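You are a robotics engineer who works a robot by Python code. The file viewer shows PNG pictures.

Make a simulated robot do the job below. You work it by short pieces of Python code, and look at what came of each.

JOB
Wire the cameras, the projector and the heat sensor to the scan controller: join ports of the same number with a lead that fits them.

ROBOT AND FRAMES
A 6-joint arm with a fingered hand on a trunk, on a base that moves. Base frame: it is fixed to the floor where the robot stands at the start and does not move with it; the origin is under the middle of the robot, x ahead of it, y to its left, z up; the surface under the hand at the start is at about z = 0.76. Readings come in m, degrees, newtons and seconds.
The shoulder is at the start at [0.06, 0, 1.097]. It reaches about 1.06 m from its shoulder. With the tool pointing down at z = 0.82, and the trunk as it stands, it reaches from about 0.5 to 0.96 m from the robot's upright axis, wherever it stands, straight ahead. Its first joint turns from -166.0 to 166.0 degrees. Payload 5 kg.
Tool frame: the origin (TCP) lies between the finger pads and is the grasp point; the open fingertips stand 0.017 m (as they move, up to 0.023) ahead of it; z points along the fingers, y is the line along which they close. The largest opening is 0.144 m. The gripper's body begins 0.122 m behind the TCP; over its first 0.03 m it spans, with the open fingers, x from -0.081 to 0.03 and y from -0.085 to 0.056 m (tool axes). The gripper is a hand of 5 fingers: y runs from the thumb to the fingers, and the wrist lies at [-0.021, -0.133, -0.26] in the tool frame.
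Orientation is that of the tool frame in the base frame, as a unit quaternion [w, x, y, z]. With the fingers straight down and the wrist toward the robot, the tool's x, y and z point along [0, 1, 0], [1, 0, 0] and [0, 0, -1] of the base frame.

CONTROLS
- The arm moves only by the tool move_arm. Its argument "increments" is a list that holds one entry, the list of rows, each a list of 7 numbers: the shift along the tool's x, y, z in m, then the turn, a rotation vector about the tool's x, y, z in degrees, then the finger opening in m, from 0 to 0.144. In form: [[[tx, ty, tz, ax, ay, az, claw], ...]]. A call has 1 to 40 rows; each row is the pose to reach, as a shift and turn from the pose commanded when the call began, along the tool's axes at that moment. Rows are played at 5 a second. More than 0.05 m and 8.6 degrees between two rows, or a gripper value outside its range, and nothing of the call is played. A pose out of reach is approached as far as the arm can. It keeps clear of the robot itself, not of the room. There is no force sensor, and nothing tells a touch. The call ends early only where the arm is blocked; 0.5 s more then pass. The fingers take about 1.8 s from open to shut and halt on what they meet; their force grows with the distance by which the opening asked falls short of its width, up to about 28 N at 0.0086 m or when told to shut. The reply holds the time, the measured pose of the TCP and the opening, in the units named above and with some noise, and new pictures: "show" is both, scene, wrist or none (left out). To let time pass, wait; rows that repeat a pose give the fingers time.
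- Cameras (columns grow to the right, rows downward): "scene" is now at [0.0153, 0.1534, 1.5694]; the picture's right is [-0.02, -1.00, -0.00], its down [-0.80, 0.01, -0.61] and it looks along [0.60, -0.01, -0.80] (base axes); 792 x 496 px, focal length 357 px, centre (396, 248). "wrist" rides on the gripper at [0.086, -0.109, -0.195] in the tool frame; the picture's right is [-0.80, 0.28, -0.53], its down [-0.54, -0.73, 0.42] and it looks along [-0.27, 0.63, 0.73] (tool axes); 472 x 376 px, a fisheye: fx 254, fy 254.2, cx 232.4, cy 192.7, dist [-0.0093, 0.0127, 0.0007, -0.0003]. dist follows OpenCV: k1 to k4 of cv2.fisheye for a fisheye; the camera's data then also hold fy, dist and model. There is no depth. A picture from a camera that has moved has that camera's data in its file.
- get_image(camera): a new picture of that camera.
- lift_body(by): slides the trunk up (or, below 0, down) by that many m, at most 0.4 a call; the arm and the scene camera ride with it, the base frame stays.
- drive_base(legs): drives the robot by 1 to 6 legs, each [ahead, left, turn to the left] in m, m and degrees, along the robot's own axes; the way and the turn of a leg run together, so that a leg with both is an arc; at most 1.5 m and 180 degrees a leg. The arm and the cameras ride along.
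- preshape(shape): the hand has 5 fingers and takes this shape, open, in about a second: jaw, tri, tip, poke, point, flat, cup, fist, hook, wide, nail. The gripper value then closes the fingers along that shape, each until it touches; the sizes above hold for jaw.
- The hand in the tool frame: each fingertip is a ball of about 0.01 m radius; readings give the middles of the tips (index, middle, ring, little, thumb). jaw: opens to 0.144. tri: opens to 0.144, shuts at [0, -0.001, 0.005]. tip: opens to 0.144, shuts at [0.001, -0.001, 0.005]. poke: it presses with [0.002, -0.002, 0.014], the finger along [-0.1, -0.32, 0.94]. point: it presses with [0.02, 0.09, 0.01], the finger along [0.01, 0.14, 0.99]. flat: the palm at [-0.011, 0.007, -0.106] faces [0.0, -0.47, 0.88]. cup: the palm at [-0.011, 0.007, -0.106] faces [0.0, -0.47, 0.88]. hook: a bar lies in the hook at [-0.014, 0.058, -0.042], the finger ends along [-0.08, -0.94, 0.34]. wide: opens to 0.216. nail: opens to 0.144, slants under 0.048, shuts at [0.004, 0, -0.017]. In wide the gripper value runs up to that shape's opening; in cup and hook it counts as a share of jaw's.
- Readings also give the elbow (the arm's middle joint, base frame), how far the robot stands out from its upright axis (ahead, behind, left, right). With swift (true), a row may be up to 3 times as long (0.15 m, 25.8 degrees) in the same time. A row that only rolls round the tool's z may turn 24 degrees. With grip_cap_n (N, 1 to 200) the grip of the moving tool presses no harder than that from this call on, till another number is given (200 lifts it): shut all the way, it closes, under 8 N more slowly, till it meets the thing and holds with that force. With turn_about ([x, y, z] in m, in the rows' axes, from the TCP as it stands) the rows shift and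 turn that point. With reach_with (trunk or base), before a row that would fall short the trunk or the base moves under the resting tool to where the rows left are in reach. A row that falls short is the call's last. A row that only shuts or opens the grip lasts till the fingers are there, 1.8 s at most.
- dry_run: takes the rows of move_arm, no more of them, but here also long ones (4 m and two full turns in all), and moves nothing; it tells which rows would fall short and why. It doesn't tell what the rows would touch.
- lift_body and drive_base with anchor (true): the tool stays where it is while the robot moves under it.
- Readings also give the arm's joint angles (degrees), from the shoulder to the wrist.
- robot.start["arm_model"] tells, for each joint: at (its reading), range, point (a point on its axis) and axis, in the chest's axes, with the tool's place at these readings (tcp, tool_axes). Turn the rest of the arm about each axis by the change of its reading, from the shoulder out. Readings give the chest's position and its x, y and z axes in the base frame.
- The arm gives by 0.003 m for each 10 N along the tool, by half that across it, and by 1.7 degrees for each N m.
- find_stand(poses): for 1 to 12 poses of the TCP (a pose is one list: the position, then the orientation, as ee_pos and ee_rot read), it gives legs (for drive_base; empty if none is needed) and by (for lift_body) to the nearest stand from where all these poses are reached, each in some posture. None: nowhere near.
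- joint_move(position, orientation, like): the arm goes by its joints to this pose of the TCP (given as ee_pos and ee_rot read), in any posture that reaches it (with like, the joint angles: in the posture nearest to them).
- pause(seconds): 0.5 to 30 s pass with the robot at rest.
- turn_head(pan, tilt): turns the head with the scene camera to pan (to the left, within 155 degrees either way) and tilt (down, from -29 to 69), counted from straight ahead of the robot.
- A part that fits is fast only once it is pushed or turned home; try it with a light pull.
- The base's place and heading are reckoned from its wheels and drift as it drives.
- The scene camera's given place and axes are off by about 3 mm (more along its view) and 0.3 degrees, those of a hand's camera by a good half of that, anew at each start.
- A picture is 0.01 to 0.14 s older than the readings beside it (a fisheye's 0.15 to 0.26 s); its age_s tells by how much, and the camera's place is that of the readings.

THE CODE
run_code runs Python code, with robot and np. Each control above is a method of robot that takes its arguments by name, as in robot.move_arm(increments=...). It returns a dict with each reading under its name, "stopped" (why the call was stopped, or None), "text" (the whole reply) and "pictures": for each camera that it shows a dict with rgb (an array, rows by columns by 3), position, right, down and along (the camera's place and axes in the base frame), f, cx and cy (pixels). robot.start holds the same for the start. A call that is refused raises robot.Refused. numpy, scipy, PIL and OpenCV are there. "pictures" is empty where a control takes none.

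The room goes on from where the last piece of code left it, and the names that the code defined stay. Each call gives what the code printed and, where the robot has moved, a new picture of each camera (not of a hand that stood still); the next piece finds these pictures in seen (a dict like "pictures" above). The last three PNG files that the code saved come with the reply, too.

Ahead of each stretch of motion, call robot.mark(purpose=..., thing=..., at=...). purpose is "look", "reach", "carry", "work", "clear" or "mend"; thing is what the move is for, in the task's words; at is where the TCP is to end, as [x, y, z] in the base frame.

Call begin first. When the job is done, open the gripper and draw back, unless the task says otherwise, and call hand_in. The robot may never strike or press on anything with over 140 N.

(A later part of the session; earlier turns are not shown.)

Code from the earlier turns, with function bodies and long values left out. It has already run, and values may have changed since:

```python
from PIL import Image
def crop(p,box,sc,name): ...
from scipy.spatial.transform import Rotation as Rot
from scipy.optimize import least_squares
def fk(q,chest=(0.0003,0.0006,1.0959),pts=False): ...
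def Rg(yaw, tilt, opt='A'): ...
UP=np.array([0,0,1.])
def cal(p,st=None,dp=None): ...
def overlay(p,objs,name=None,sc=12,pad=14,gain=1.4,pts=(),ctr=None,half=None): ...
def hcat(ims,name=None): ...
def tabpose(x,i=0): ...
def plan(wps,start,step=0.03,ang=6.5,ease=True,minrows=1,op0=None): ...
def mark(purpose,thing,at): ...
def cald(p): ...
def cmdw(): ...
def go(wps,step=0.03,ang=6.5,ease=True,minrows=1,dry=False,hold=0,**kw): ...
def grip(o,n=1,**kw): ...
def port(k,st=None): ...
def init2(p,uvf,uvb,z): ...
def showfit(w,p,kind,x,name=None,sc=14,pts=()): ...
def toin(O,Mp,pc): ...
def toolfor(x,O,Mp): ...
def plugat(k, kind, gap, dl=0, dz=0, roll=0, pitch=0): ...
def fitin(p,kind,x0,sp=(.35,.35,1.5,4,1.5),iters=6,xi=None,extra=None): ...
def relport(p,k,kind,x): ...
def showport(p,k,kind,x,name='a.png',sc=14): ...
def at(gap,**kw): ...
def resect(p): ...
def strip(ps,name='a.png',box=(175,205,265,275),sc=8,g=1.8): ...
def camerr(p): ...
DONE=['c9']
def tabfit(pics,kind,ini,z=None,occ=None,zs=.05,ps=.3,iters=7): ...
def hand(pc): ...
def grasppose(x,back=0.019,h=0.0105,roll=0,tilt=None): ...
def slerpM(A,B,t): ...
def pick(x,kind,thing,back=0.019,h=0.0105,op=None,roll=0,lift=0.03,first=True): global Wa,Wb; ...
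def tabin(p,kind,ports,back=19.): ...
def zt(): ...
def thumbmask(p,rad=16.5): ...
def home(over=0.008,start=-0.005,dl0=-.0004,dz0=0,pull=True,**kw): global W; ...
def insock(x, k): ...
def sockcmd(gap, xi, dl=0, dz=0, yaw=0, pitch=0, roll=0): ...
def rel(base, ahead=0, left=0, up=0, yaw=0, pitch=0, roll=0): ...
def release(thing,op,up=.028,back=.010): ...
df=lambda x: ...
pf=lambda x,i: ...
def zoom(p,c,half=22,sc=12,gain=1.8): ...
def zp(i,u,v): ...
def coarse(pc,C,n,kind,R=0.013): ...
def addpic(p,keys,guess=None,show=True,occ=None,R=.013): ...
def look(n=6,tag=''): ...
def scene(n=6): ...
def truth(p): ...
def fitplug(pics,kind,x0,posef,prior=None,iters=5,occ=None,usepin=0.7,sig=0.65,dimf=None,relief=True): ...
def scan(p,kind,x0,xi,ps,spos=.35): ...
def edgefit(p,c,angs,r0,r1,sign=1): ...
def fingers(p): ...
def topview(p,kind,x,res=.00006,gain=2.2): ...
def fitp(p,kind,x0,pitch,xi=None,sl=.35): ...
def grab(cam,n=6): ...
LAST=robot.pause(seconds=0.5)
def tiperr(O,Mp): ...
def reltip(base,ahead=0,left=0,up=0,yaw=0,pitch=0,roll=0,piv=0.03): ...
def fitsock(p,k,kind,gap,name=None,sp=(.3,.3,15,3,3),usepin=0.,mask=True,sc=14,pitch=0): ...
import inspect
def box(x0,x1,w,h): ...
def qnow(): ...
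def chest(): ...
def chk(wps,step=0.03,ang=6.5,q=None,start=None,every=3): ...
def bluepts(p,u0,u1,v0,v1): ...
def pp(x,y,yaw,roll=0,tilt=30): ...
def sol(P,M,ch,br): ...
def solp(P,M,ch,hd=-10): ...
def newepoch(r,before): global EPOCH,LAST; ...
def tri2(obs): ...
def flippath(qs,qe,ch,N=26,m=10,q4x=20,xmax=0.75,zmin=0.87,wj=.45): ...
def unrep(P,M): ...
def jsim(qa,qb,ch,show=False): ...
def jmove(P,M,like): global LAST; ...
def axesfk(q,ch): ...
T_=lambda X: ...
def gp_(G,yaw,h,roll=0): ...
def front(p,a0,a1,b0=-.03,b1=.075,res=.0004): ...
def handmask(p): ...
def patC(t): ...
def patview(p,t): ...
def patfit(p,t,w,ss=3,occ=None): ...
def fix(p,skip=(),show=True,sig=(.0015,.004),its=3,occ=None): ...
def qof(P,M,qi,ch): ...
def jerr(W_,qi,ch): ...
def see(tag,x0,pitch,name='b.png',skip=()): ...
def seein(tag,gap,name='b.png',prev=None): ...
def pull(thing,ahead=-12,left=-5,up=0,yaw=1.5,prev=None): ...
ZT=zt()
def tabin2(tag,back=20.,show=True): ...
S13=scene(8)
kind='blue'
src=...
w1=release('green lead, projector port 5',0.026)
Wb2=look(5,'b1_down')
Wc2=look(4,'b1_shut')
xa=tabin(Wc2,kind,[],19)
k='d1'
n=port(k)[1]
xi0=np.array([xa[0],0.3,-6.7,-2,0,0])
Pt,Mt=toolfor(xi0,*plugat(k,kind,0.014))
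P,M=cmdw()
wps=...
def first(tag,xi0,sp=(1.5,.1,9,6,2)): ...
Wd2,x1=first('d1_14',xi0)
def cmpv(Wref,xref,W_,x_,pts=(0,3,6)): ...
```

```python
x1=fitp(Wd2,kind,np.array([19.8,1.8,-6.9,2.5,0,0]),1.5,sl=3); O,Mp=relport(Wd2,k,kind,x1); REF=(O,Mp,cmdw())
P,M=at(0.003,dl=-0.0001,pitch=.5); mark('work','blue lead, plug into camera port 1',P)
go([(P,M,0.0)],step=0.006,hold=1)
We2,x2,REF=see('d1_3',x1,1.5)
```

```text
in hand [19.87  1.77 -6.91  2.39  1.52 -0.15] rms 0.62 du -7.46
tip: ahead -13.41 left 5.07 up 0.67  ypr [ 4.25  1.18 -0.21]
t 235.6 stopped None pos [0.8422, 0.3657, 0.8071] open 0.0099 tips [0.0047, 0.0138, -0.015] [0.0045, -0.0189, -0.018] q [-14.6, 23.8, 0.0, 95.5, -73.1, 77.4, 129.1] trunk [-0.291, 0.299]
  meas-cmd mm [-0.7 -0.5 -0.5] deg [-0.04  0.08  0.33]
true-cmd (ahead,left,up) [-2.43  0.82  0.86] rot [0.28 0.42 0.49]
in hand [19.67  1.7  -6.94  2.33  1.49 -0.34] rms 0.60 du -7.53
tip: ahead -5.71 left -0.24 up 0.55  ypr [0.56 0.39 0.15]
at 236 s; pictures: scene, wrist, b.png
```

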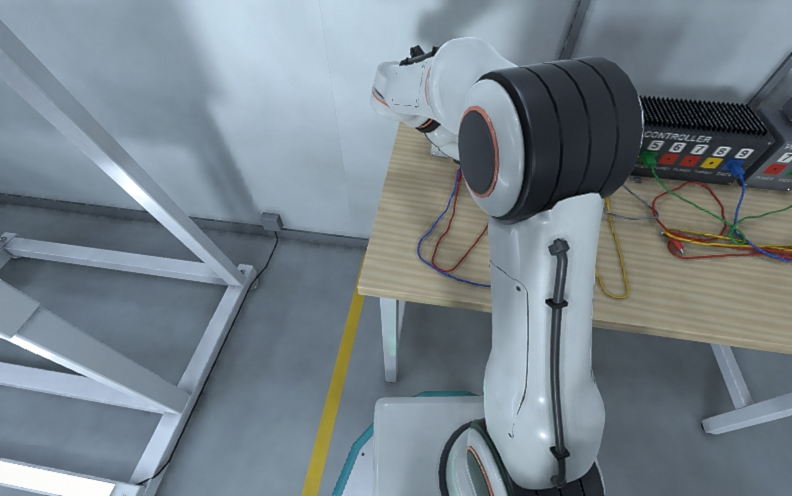

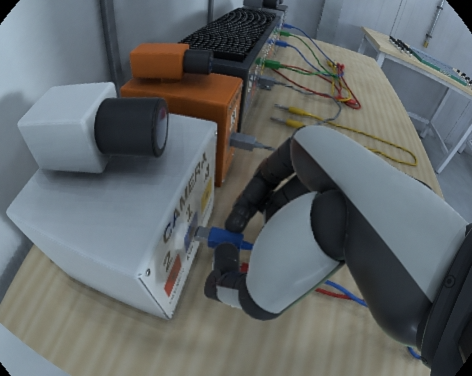

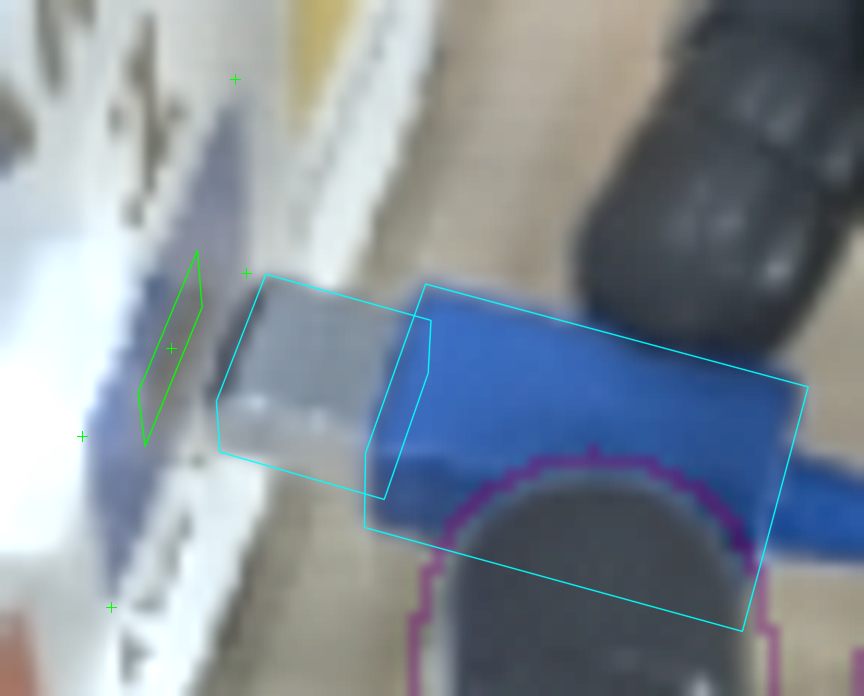

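```python
src=inspect.getsource(fix).replace("D>.55","D>dmax").replace("its=3,occ=None","its=3,occ=None,dmax=.36").replace("[(o[0],x.round(1).tolist()) for o,x in zip(ob,e) if np.linalg.norm(x)>.35]","[(o[0],x.round(1).tolist(),round(o[4],2)) for o,x in zip(ob,e) if np.linalg.norm(x)>.35 or show==2]")
exec(src)
def predfix(W_,prev):
    # start the fix from the commanded pose plus the last known offset
    P0,M0=hand(cald(prev)); c0=unrep(*prev['cmd']); c1=unrep(*W_['cmd']); Pp=c1[0]+P0-c0[0]; Mp_=M0@c0[1].T@c1[1]
    def f(d):
        P,M=hand(cal(W_,dp=d)); return np.r_[P-Pp,.2*Rot.from_matrix(M@Mp_.T).as_rotvec()]
    W_['dp']=least_squares(f,np.zeros(6),x_scale=1e-3).x
fix(We2,show=2); truth(We2)
predfix(We2,Wd2); fix(We2,show=2); truth(We2)
fix(Wd2,show=2); truth(Wd2)
x2=fitp(We2,kind,x1,1.5,sl=3); O,Mp=relport(We2,k,kind,x2); showport(We2,k,kind,x2,'b.png',sc=12)
```

```text
fix d1_3 8 dp [ 1.17 -0.94 -1.16] [-0.18  0.06 -0.45] pinch sd [0.04 0.08 0.12] px rms 0.02 [('Ld2', [-0.0, 0.0], np.float64(0.71)), ('Pd2', [-0.0, 0.0], np.float64(0.73)), ('Ld1', [-0.0, -0.0], np.float64(0.83)), ('Ld4', [-0.4, 1.1], np.float64(0.79)), ('Pd4', [0.0, 0.0], np.float64(0.55)), ('Ld3', [-0.1, 0.0], np.float64(0.42)), ('Tl0', [0.0, -0.0], np.float64(0.82)), ('Tl1', [0.0, -0.0], np.float64(0.81))]
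true-cmd (ahead,left,up) [-2.44  0.73  0.69] rot [0.19 0.49 0.42]
fix d1_3 8 dp [ 1.19 -0.91 -1.05] [-0.19  0.04 -0.42] pinch sd [0.04 0.07 0.11] px rms 0.03 [('Ld2', [-0.0, -0.0], np.float64(0.7)), ('Pd2', [-0.0, 0.0], np.float64(0.73)), ('Ld1', [-0.0, -0.0], np.float64(0.83)), ('Ld4', [-0.1, 0.0], np.float64(0.74)), ('Pd4', [0.0, 0.0], np.float64(0.55)), ('Ld3', [-0.1, 0.1], np.float64(0.43)), ('Tl0', [-0.0, -0.0], np.float64(0.82)), ('Tl1', [0.0, -0.0], np.float64(0.81))]
true-cmd (ahead,left,up) [-2.38  0.74  0.56] rot [0.2  0.46 0.4 ]
fix d1_14 9 dp [-0.69  1.53 -0.24] [-0.01  0.05 -0.07] pinch sd [0.04 0.06 0.1 ] px rms 0.01 [('Ld2', [0.0, 0.0], np.float64(0.84)), ('Pd2', [0.0, -0.0], np.float64(0.8)), ('Ld1', [-0.0, 0.0], np.float64(0.88)), ('Pd1', [-0.0, -0.0], np.float64(0.51)), ('Ld4', [0.0, -0.0], np.float64(0.86)), ('Pd4', [-0.0, 0.0], np.float64(0.54)), ('Ld3', [0.0, 0.0], np.float64(0.6)), ('Tl0', [-0.0, -0.0], np.float64(0.9)), ('Tl1', [-0.0, 0.0], np.float64(0.92))]
true-cmd (ahead,left,up) [-0.04  1.25  0.23] rot [-0.1   0.32 -0.16]
in hand [19.67  1.7  -6.94  2.33  1.49 -0.34] rms 0.60 du -7.53
tip: ahead -5.66 left -0.38 up 0.23  ypr [0.48 0.35 0.08]
at 236 s; pictures: b.png
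```

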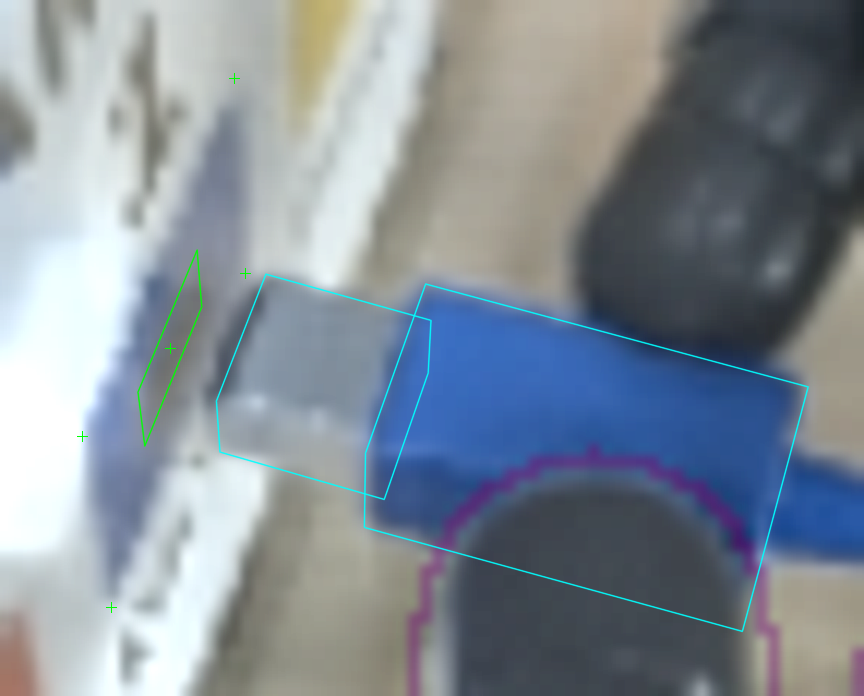

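```python
def see(tag,x0,pitch,name='b.png',prev=None):
    W_=look(5,tag); W_['dp']=np.zeros(6)
    if prev is not None: predfix(W_,prev)
    fix(W_,skip=['P'+k],show=False); truth(W_)
    x=fitp(W_,kind,x0,pitch,sl=3); O,Mp=relport(W_,k,kind,x)
    if name: showport(W_,k,kind,x,name,sc=12)
    return W_,x,(O,Mp,cmdw())
go([(*rel(cmdw(),ahead=4.0,left=.25,up=-.15),0.0)],hold=1)
Wf2,x3,REF=see('d1_1',x2,1.5,prev=We2)
```

```text
t 236.2 stopped None pos [0.8475, 0.3669, 0.8083] open 0.0098 tips [0.0047, 0.0138, -0.015] [0.0045, -0.0189, -0.018] q [-14.4, 24.3, 0.0, 94.7, -73.2, 77.4, 128.8] trunk [-0.291, 0.299]
  meas-cmd mm [0.6 1.2 0.9] deg [0.01 0.08 0.11]
true-cmd (ahead,left,up) [-0.89  0.24  1.07] rot [0.01 0.23 0.19]
in hand [19.85  1.7  -6.95  3.26  1.51 -0.34] rms 0.58 du -7.56
tip: ahead 0.04 left -0.25 up 0.70  ypr [ 1.2   0.6  -0.11]
at 236 s; pictures: scene, wrist, b.png
```

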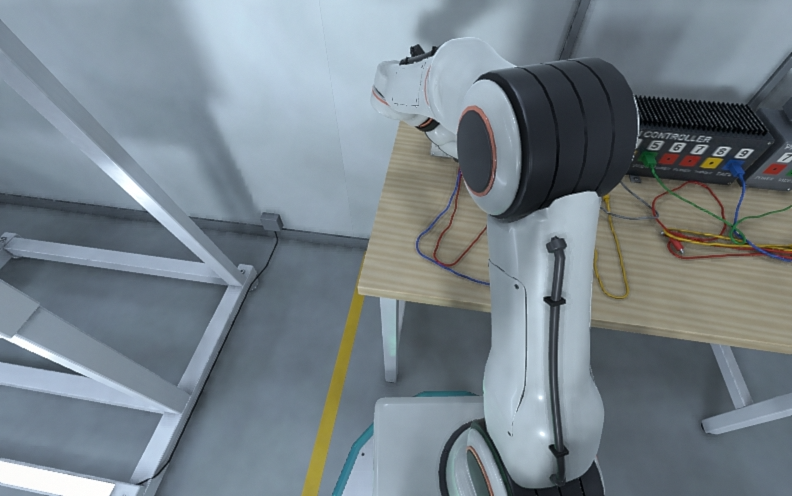

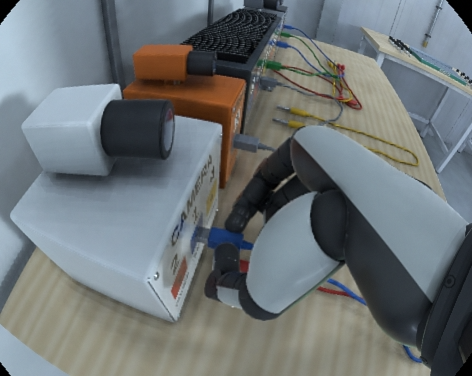

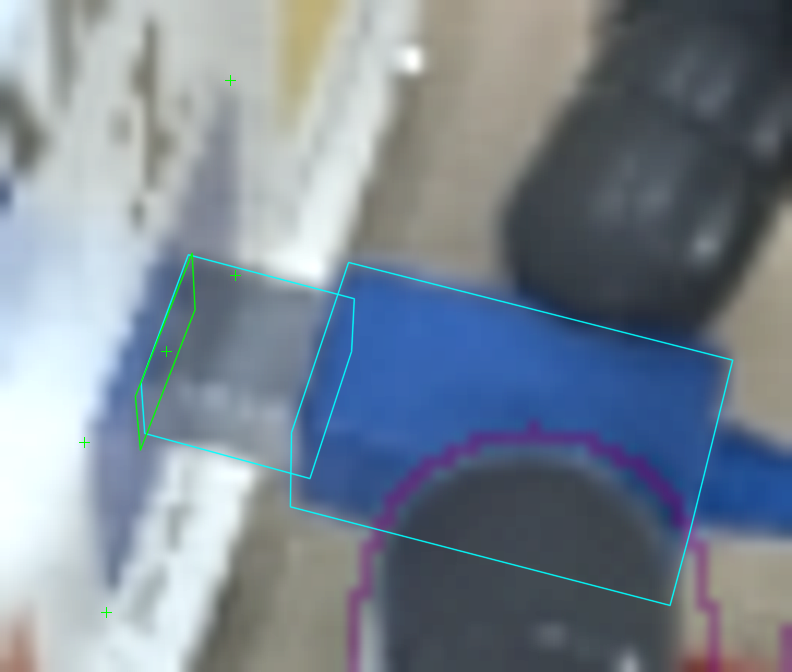

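```python
def seein(tag,gap,name='b.png',prev=None):
    W_=look(5,tag); W_['dp']=np.zeros(6); fix(W_,skip=['P'+k],show=False); truth(W_)
    x,im=fitsock(W_,k,kind,gap,None,sc=11)
    s=strip([W_] if prev is None else [prev,W_],None,box=(185,207,260,265),sc=7)
    hcat([np.array(s),im],name); return W_,x
B_=cmdw(); go([(*rel(B_,ahead=2,left=.3,up=-.5),0.0),(*rel(B_,ahead=8.5,left=2.4,up=-.8,yaw=-1.8),0.0)],step=0.003)
Wg2,x4=seein('d1_in',7.0,prev=Wf2)
```

```text
t 237.6 stopped None pos [0.8544, 0.3656, 0.8063] open 0.0104 tips [0.0042, 0.0139, -0.0163] [0.0033, -0.0179, -0.0178] q [-14.6, 26.5, 0.0, 91.7, -73.5, 80.0, 128.5] trunk [-0.291, 0.299]
  meas-cmd mm [-1.2 -0.9 -0.3] deg [-0.23 -0.06  0.06]
true-cmd (ahead,left,up) [-3.14  0.56  2.11] rot [-0.26  0.24 -0.01]
socket: gap,left,up,ypr [ 6.67 -0.04 -0.13 -1.15  1.68 -0.33] | hole-pinch line yaw 0.7 pitch -2.1 dist 25.6 | in hand [19.   0.4 -8.4  2.9  2.6 -0.3] du -7.2
at 238 s; pictures: scene, wrist, b.png
```

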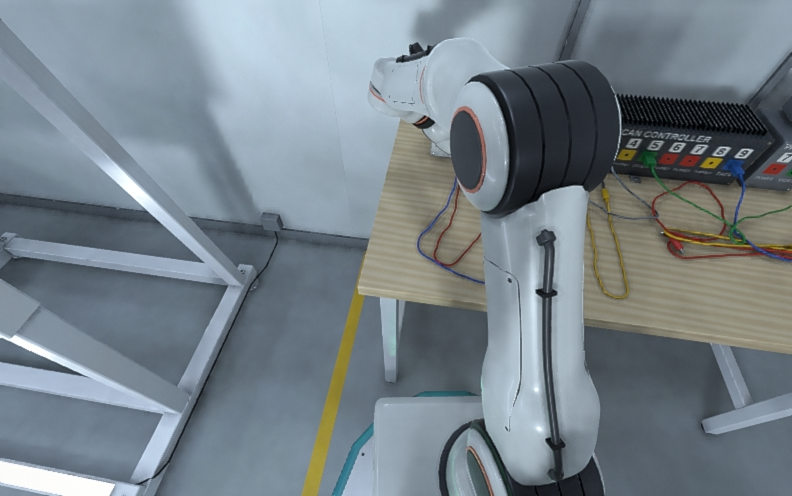

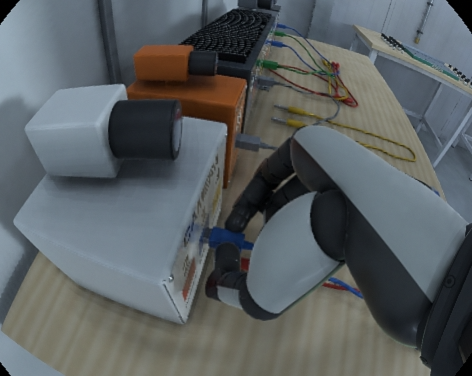

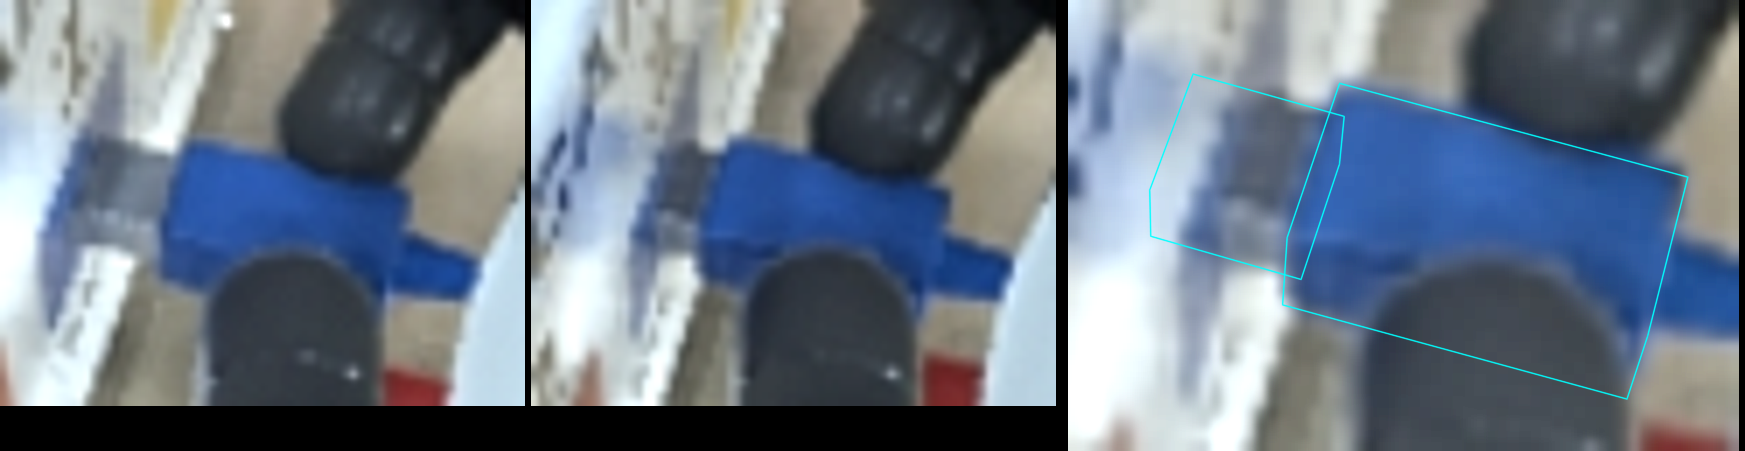

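```python
B_=cmdw(); go([(*rel(B_,ahead=11,left=2.4,up=-.6,yaw=-1.2),0.0)],step=0.004,grip_cap_n=200)
Wh2,x4=seein('d1_in2',0.5,prev=Wg2)
```

```text
t 239.0 stopped None pos [0.8625, 0.3657, 0.8079] open 0.0102 tips [0.005, 0.0142, -0.0154] [0.0022, -0.016, -0.0195] q [-14.4, 28.4, 0.0, 88.7, -73.2, 81.6, 128.0] trunk [-0.291, 0.299]
  meas-cmd mm [-4.3 -1.1  1.9] deg [ 0.05 -0.15 -0.33]
true-cmd (ahead,left,up) [-4.38 -2.66 -0.11] rot [ 0.03 -0.46 -0.15]
socket: gap,left,up,ypr [-0.96  0.13 -0.12  1.63  7.03 -1.66] | hole-pinch line yaw 4.0 pitch 6.7 dist 15.8 | in hand [16.8  0.4 -6.8  7.1  7.2 -1.9] du -2.5
at 239 s; pictures: scene, wrist, b.png
```

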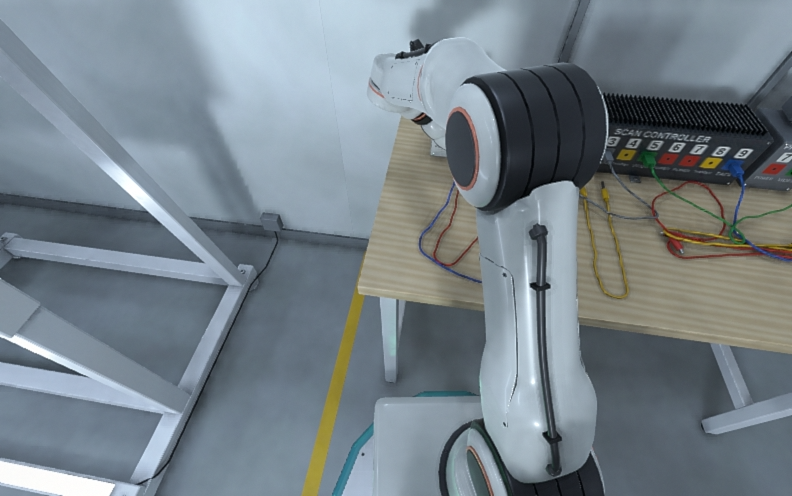

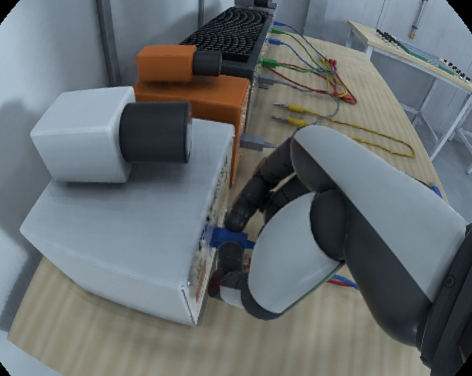

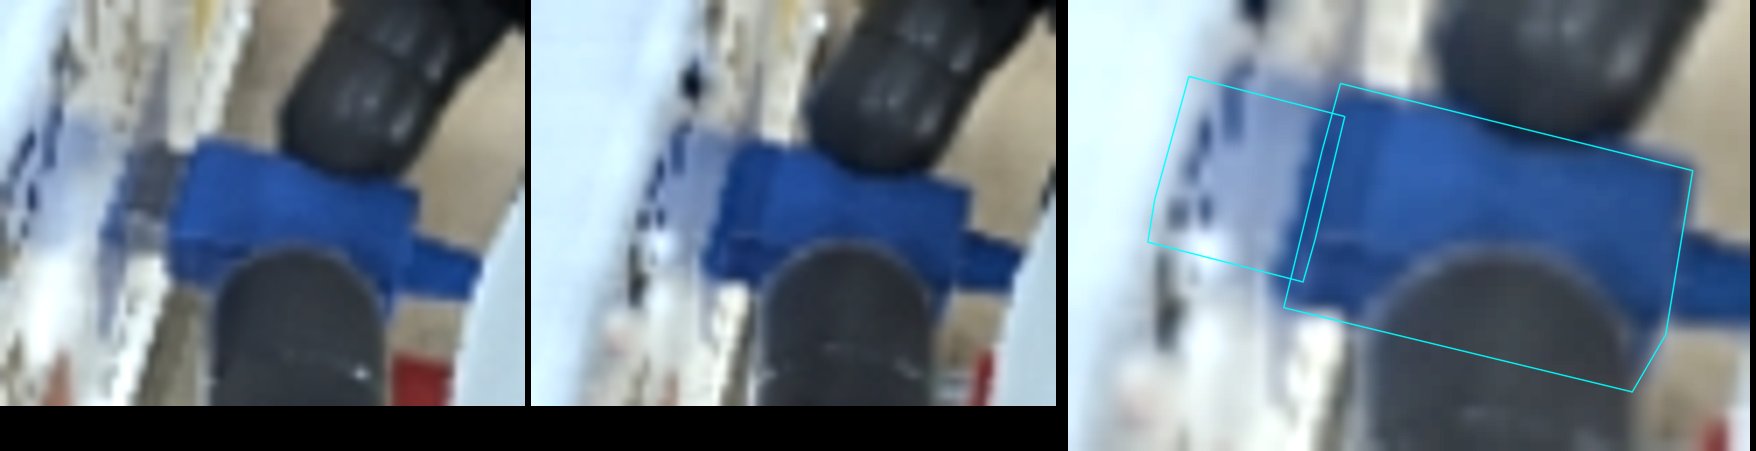

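```python
e0=np.array(LAST['ee_pos']); q_0=qnow()
go([(*rel(cmdw(),ahead=3,left=.8,up=-.3),0.0)])
Wi2=look(4,'d1_home'); camerr(Wi2); print('advance',(fk(qnow())[0]-fk(q_0)[0])@n*1e3)
P,M=rel(cmdw(),ahead=-12,left=-2.8,up=1.8,yaw=1.5); mark('work','blue lead, light pull at camera port 1',P)
go([(P,M,0.0)],step=0.006,grip_cap_n=3)
Wj2=look(4,'d1_pull'); camerr(Wj2)
strip([Wh2,Wi2,Wj2],'b.png',box=(185,207,260,265),sc=8)
S14=scene(6)
```

```text
t 239.5 stopped None pos [0.8615, 0.3665, 0.8068] open 0.0102 tips [0.0092, 0.0139, -0.0159] [0.0015, -0.0161, -0.0204] q [-14.4, 28.6, 0.0, 88.3, -73.0, 81.9, 128.0] trunk [-0.291, 0.299]
  meas-cmd mm [-8.4 -0.6  1.1] deg [ 0.47 -0.2  -0.58]
cam-cmd: ahead -6.1 left -2.5 up 2.7 rot [ 0.33 -0.37 -0.75]
advance 0.5688239527064427
t 240.9 stopped None pos [0.8588, 0.3657, 0.8065] open 0.0099 tips [0.0043, 0.0155, -0.0145] [0.0031, -0.0182, -0.0182] q [-14.5, 27.1, 0.0, 90.6, -73.4, 80.1, 127.8] trunk [-0.291, 0.299]
  meas-cmd mm [ 1.1 -0.9 -1. ] deg [-0.25  0.08 -0.12]
cam-cmd: ahead 2.7 left -0.4 up 0.4 rot [-0.13 -0.02 -0.1 ]
at 241 s; pictures: scene, wrist, b.png
```

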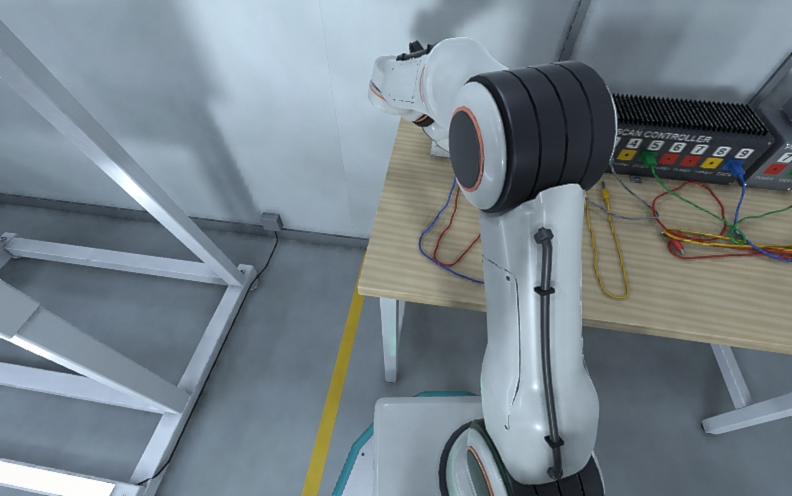

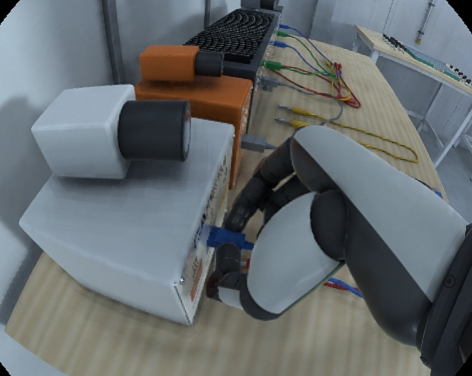

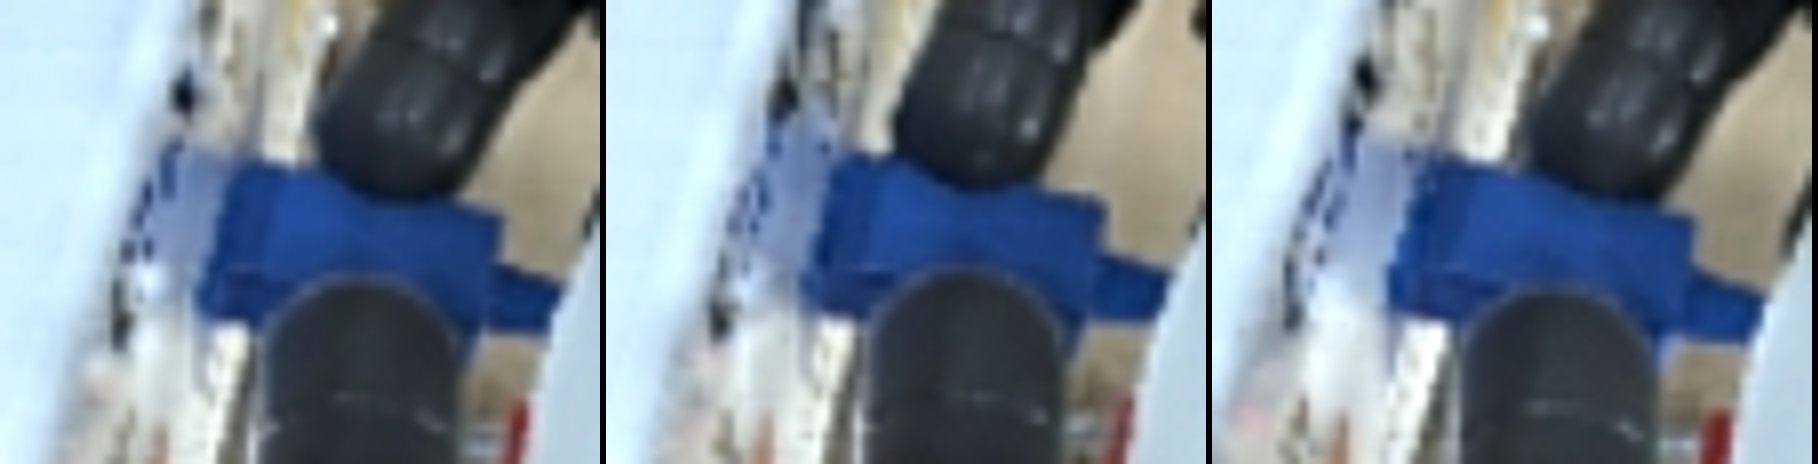

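```python
DONE.append('d1')
w1=release('blue lead, camera port 1',0.022)
Q=gp_([.755,.415],-8,.085)
mark('reach','red lead, left plug',Q[0])
go([(*w1,.016),(*Q,.018)],step=.03)
Wk2=look(6,'r1_pre'); Wk2['dp']=np.zeros(6); fix(Wk2); truth(Wk2); S15=scene(6)
Image.fromarray(Wk2['rgb']).resize((1180,940),Image.BICUBIC).save('a.png')
crop(S15,(380,130,620,320),5,'b.png')
```

```text
t 242.4 stopped None pos [0.8582, 0.3668, 0.8069] open 0.0227 tips [0.0032, 0.0223, -0.0157] [0.0031, -0.0215, -0.0182] q [-14.5, 27.0, 0.0, 90.8, -73.4, 80.1, 128.0] trunk [-0.291, 0.299]
  meas-cmd mm [ 0.5  0.2 -0.6] deg [-0.25  0.08 -0.12]
t 244.4 stopped None pos [0.7649, 0.4197, 0.8265] open 0.0193 tips [0.0041, 0.0201, -0.0161] [0.0034, -0.0194, -0.0179] q [-22.6, 12.0, 0.0, 109.3, -74.0, 78.9, 133.4] trunk [-0.291, 0.299]
  meas-cmd mm [ 1.1 -0.3 -0.7] deg [ 0.05 -0.11 -0.13]
fix r1_pre 7 dp [-0.42 -0.09 -0.05] [0.17 0.08 0.09] pinch sd [0.16 0.11 0.23] px rms 0.03 []
true-cmd (ahead,left,up) [ 1.03 -0.71 -0.24] rot [ 0.04 -0.13 -0.17]
at 244 s; pictures: scene, wrist, a.png, b.png
```

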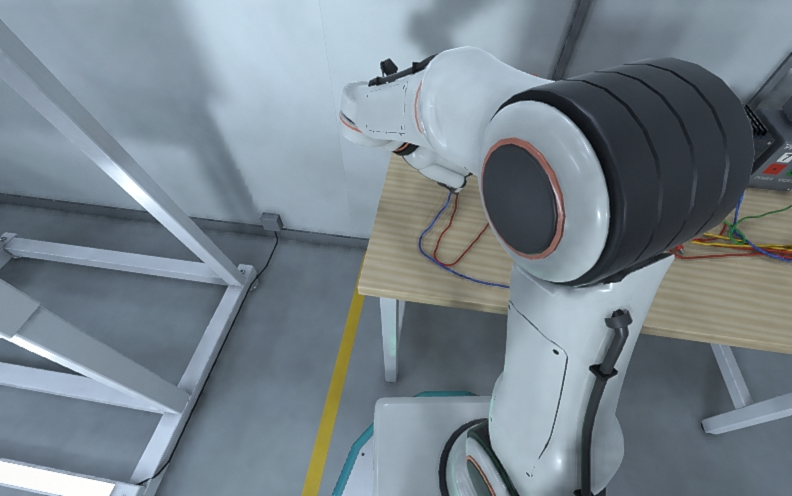

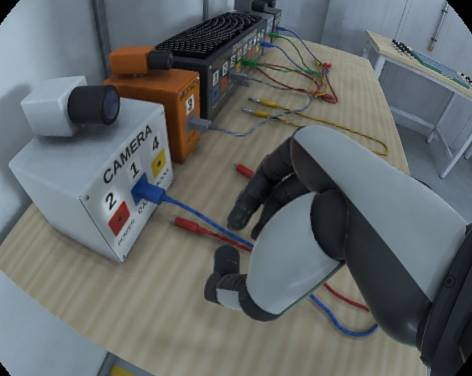

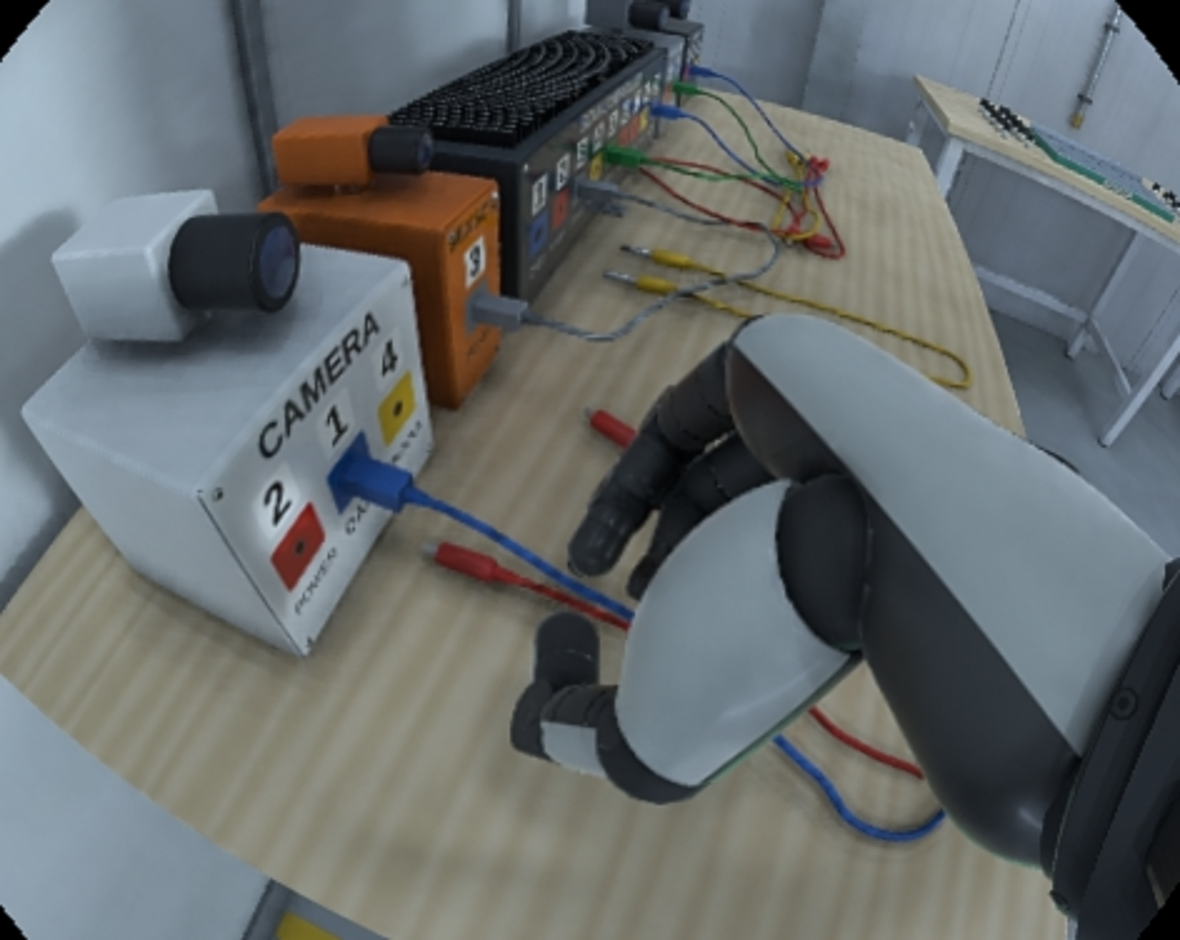

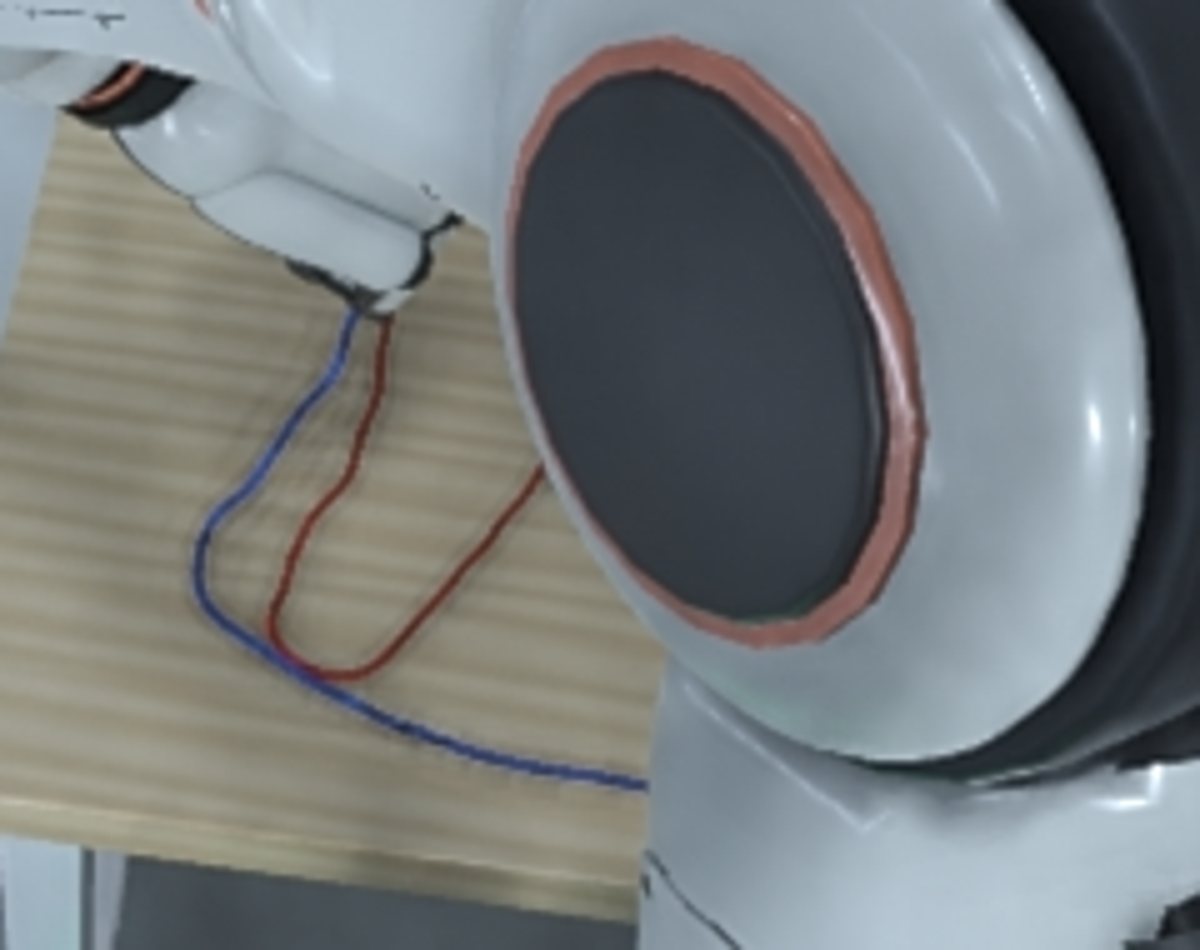

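```python
kind='red'; wk=cald(Wk2)
x0,L_=init2(wk,(175,221),(197,229),ZT+.006); print(x0,L_)
xr=tabfit([wk,cal(S13)],'red',x0,iters=9)
a=overlay(wk,[('red',*tabpose(xr))],None,sc=14,pad=8,gain=1.7)
O,Mp=tabpose(xr); G=O-Mp[:,0]*.020; lf=Mp[:,1]; yw=xr[3]
wps=[(*gp_(G+lf*.032-Mp[:,0]*.006,yw,.06),.018,.02),(*gp_(G+lf*.028,yw,.028),.018,.016),(*gp_(G+lf*.001,yw,.026),.018,.012),(*gp_(G,yw,.0105),.018,.010)]
mark('reach','red lead, left plug',wps[-1][0])
go(wps)
Wl2=look(5,'r1_down'); Wl2['dp']=np.zeros(6); fix(Wl2,show=False); truth(Wl2)
xa=tabin(Wl2,kind,[],20); hcat([a,showfit(cald(Wl2),Wl2,kind,xa,None,sc=12)],'b.png')
Image.fromarray(Wl2['rgb']).resize((944,752),Image.BICUBIC).save('a.png')
```

```text
[np.float64(831.997476180254), np.float64(360.41191499283894), np.float64(-10.858847615194492)] 0.030938162581351854
red table pose [831.33 359.52 765.83 -10.41  -0.04] sd [0.09 0.08 0.05 0.31 0.3 ] rms 0.57
t 247.3 stopped None pos [0.821, 0.3677, 0.7568] open 0.018 tips [0.0037, 0.0175, -0.0176] [0.0034, -0.0194, -0.0179] q [-15.4, 23.9, 0.0, 104.0, -75.7, 70.1, 139.8] trunk [-0.291, 0.299]
  meas-cmd mm [ 0.6 -0.2  4.1] deg [-0.38 -0.21  0.27]
true-cmd (ahead,left,up) [0.33 0.63 3.54] rot [-0.4  -0.21  0.28]
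red table pose [830.77 356.94 765.82 -16.91  -0.  ] sd [0.31 0.21 0.05 0.71 0.3 ] rms 0.19
in hand (table) [19.68 -0.99 -8.05 -6.78 -0.26  0.37]
at 248 s; pictures: scene, wrist, b.png, a.png
```

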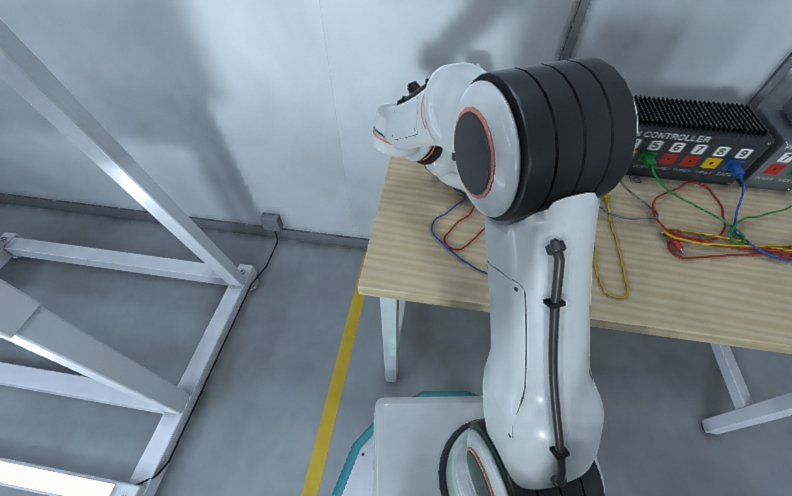

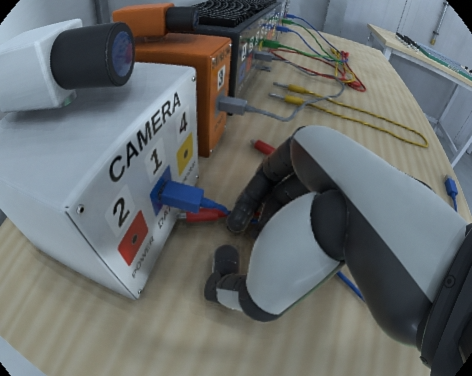

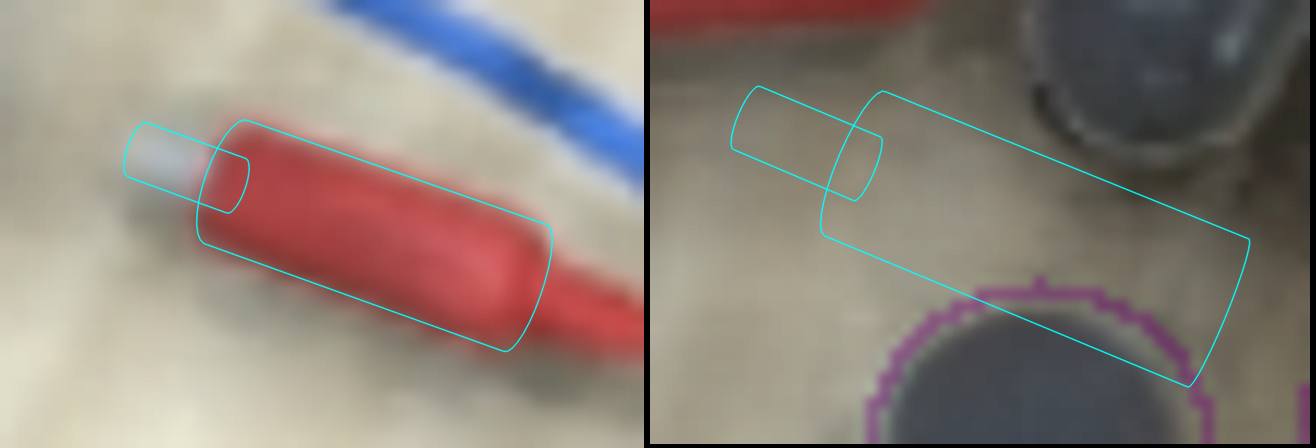

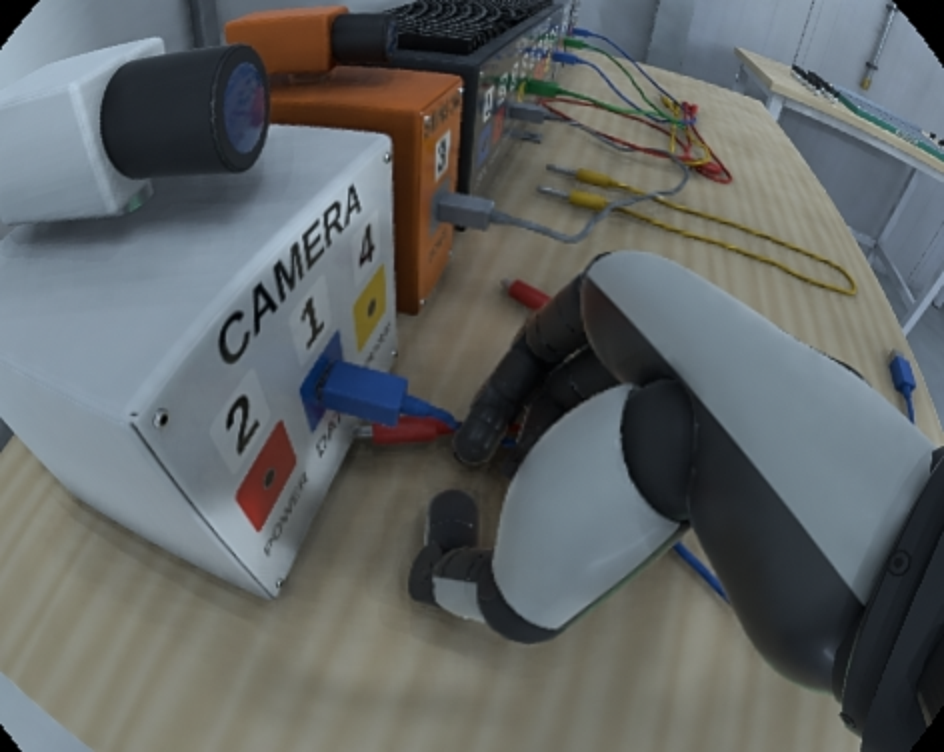

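```python
wl=cald(Wl2); x0,L_=init2(wl,(186,217),(214,214.5),ZT+.006); print(x0,L_)
P,M=cmdw()
mark('mend','red lead, left plug: come at it from behind',gp_([.765,.33],3,.03)[0])
go([(*gp_(G-Mp[:,0]*.003,yw,.030),.018,.012),(*gp_([.775,.352],-3,.034),.018,.02),(*gp_([.765,.332],3,.030),.018,.014)])
Wm2=look(6,'r1_pre2'); Wm2['dp']=np.zeros(6); fix(Wm2,show=False); truth(Wm2)
Image.fromarray(Wm2['rgb']).resize((1180,940),Image.BICUBIC).save('a.png')
```

```text
[np.float64(857.581242616684), np.float64(344.40694509024536), np.float64(15.800871310114665)] 0.026971965297567218
t 249.3 stopped None pos [0.775, 0.337, 0.7724] open 0.0196 tips [0.0034, 0.02, -0.0145] [0.0034, -0.0194, -0.0179] q [-10.0, 9.9, 0.0, 120.7, -78.0, 53.3, 138.8] trunk [-0.291, 0.299]
  meas-cmd mm [ 0.9 -1.1  0.2] deg [ 0.26 -0.15  0.08]
true-cmd (ahead,left,up) [-0.37  2.08  1.3 ] rot [ 0.23  0.23 -0.46]
at 249 s; pictures: scene, wrist, a.png
```

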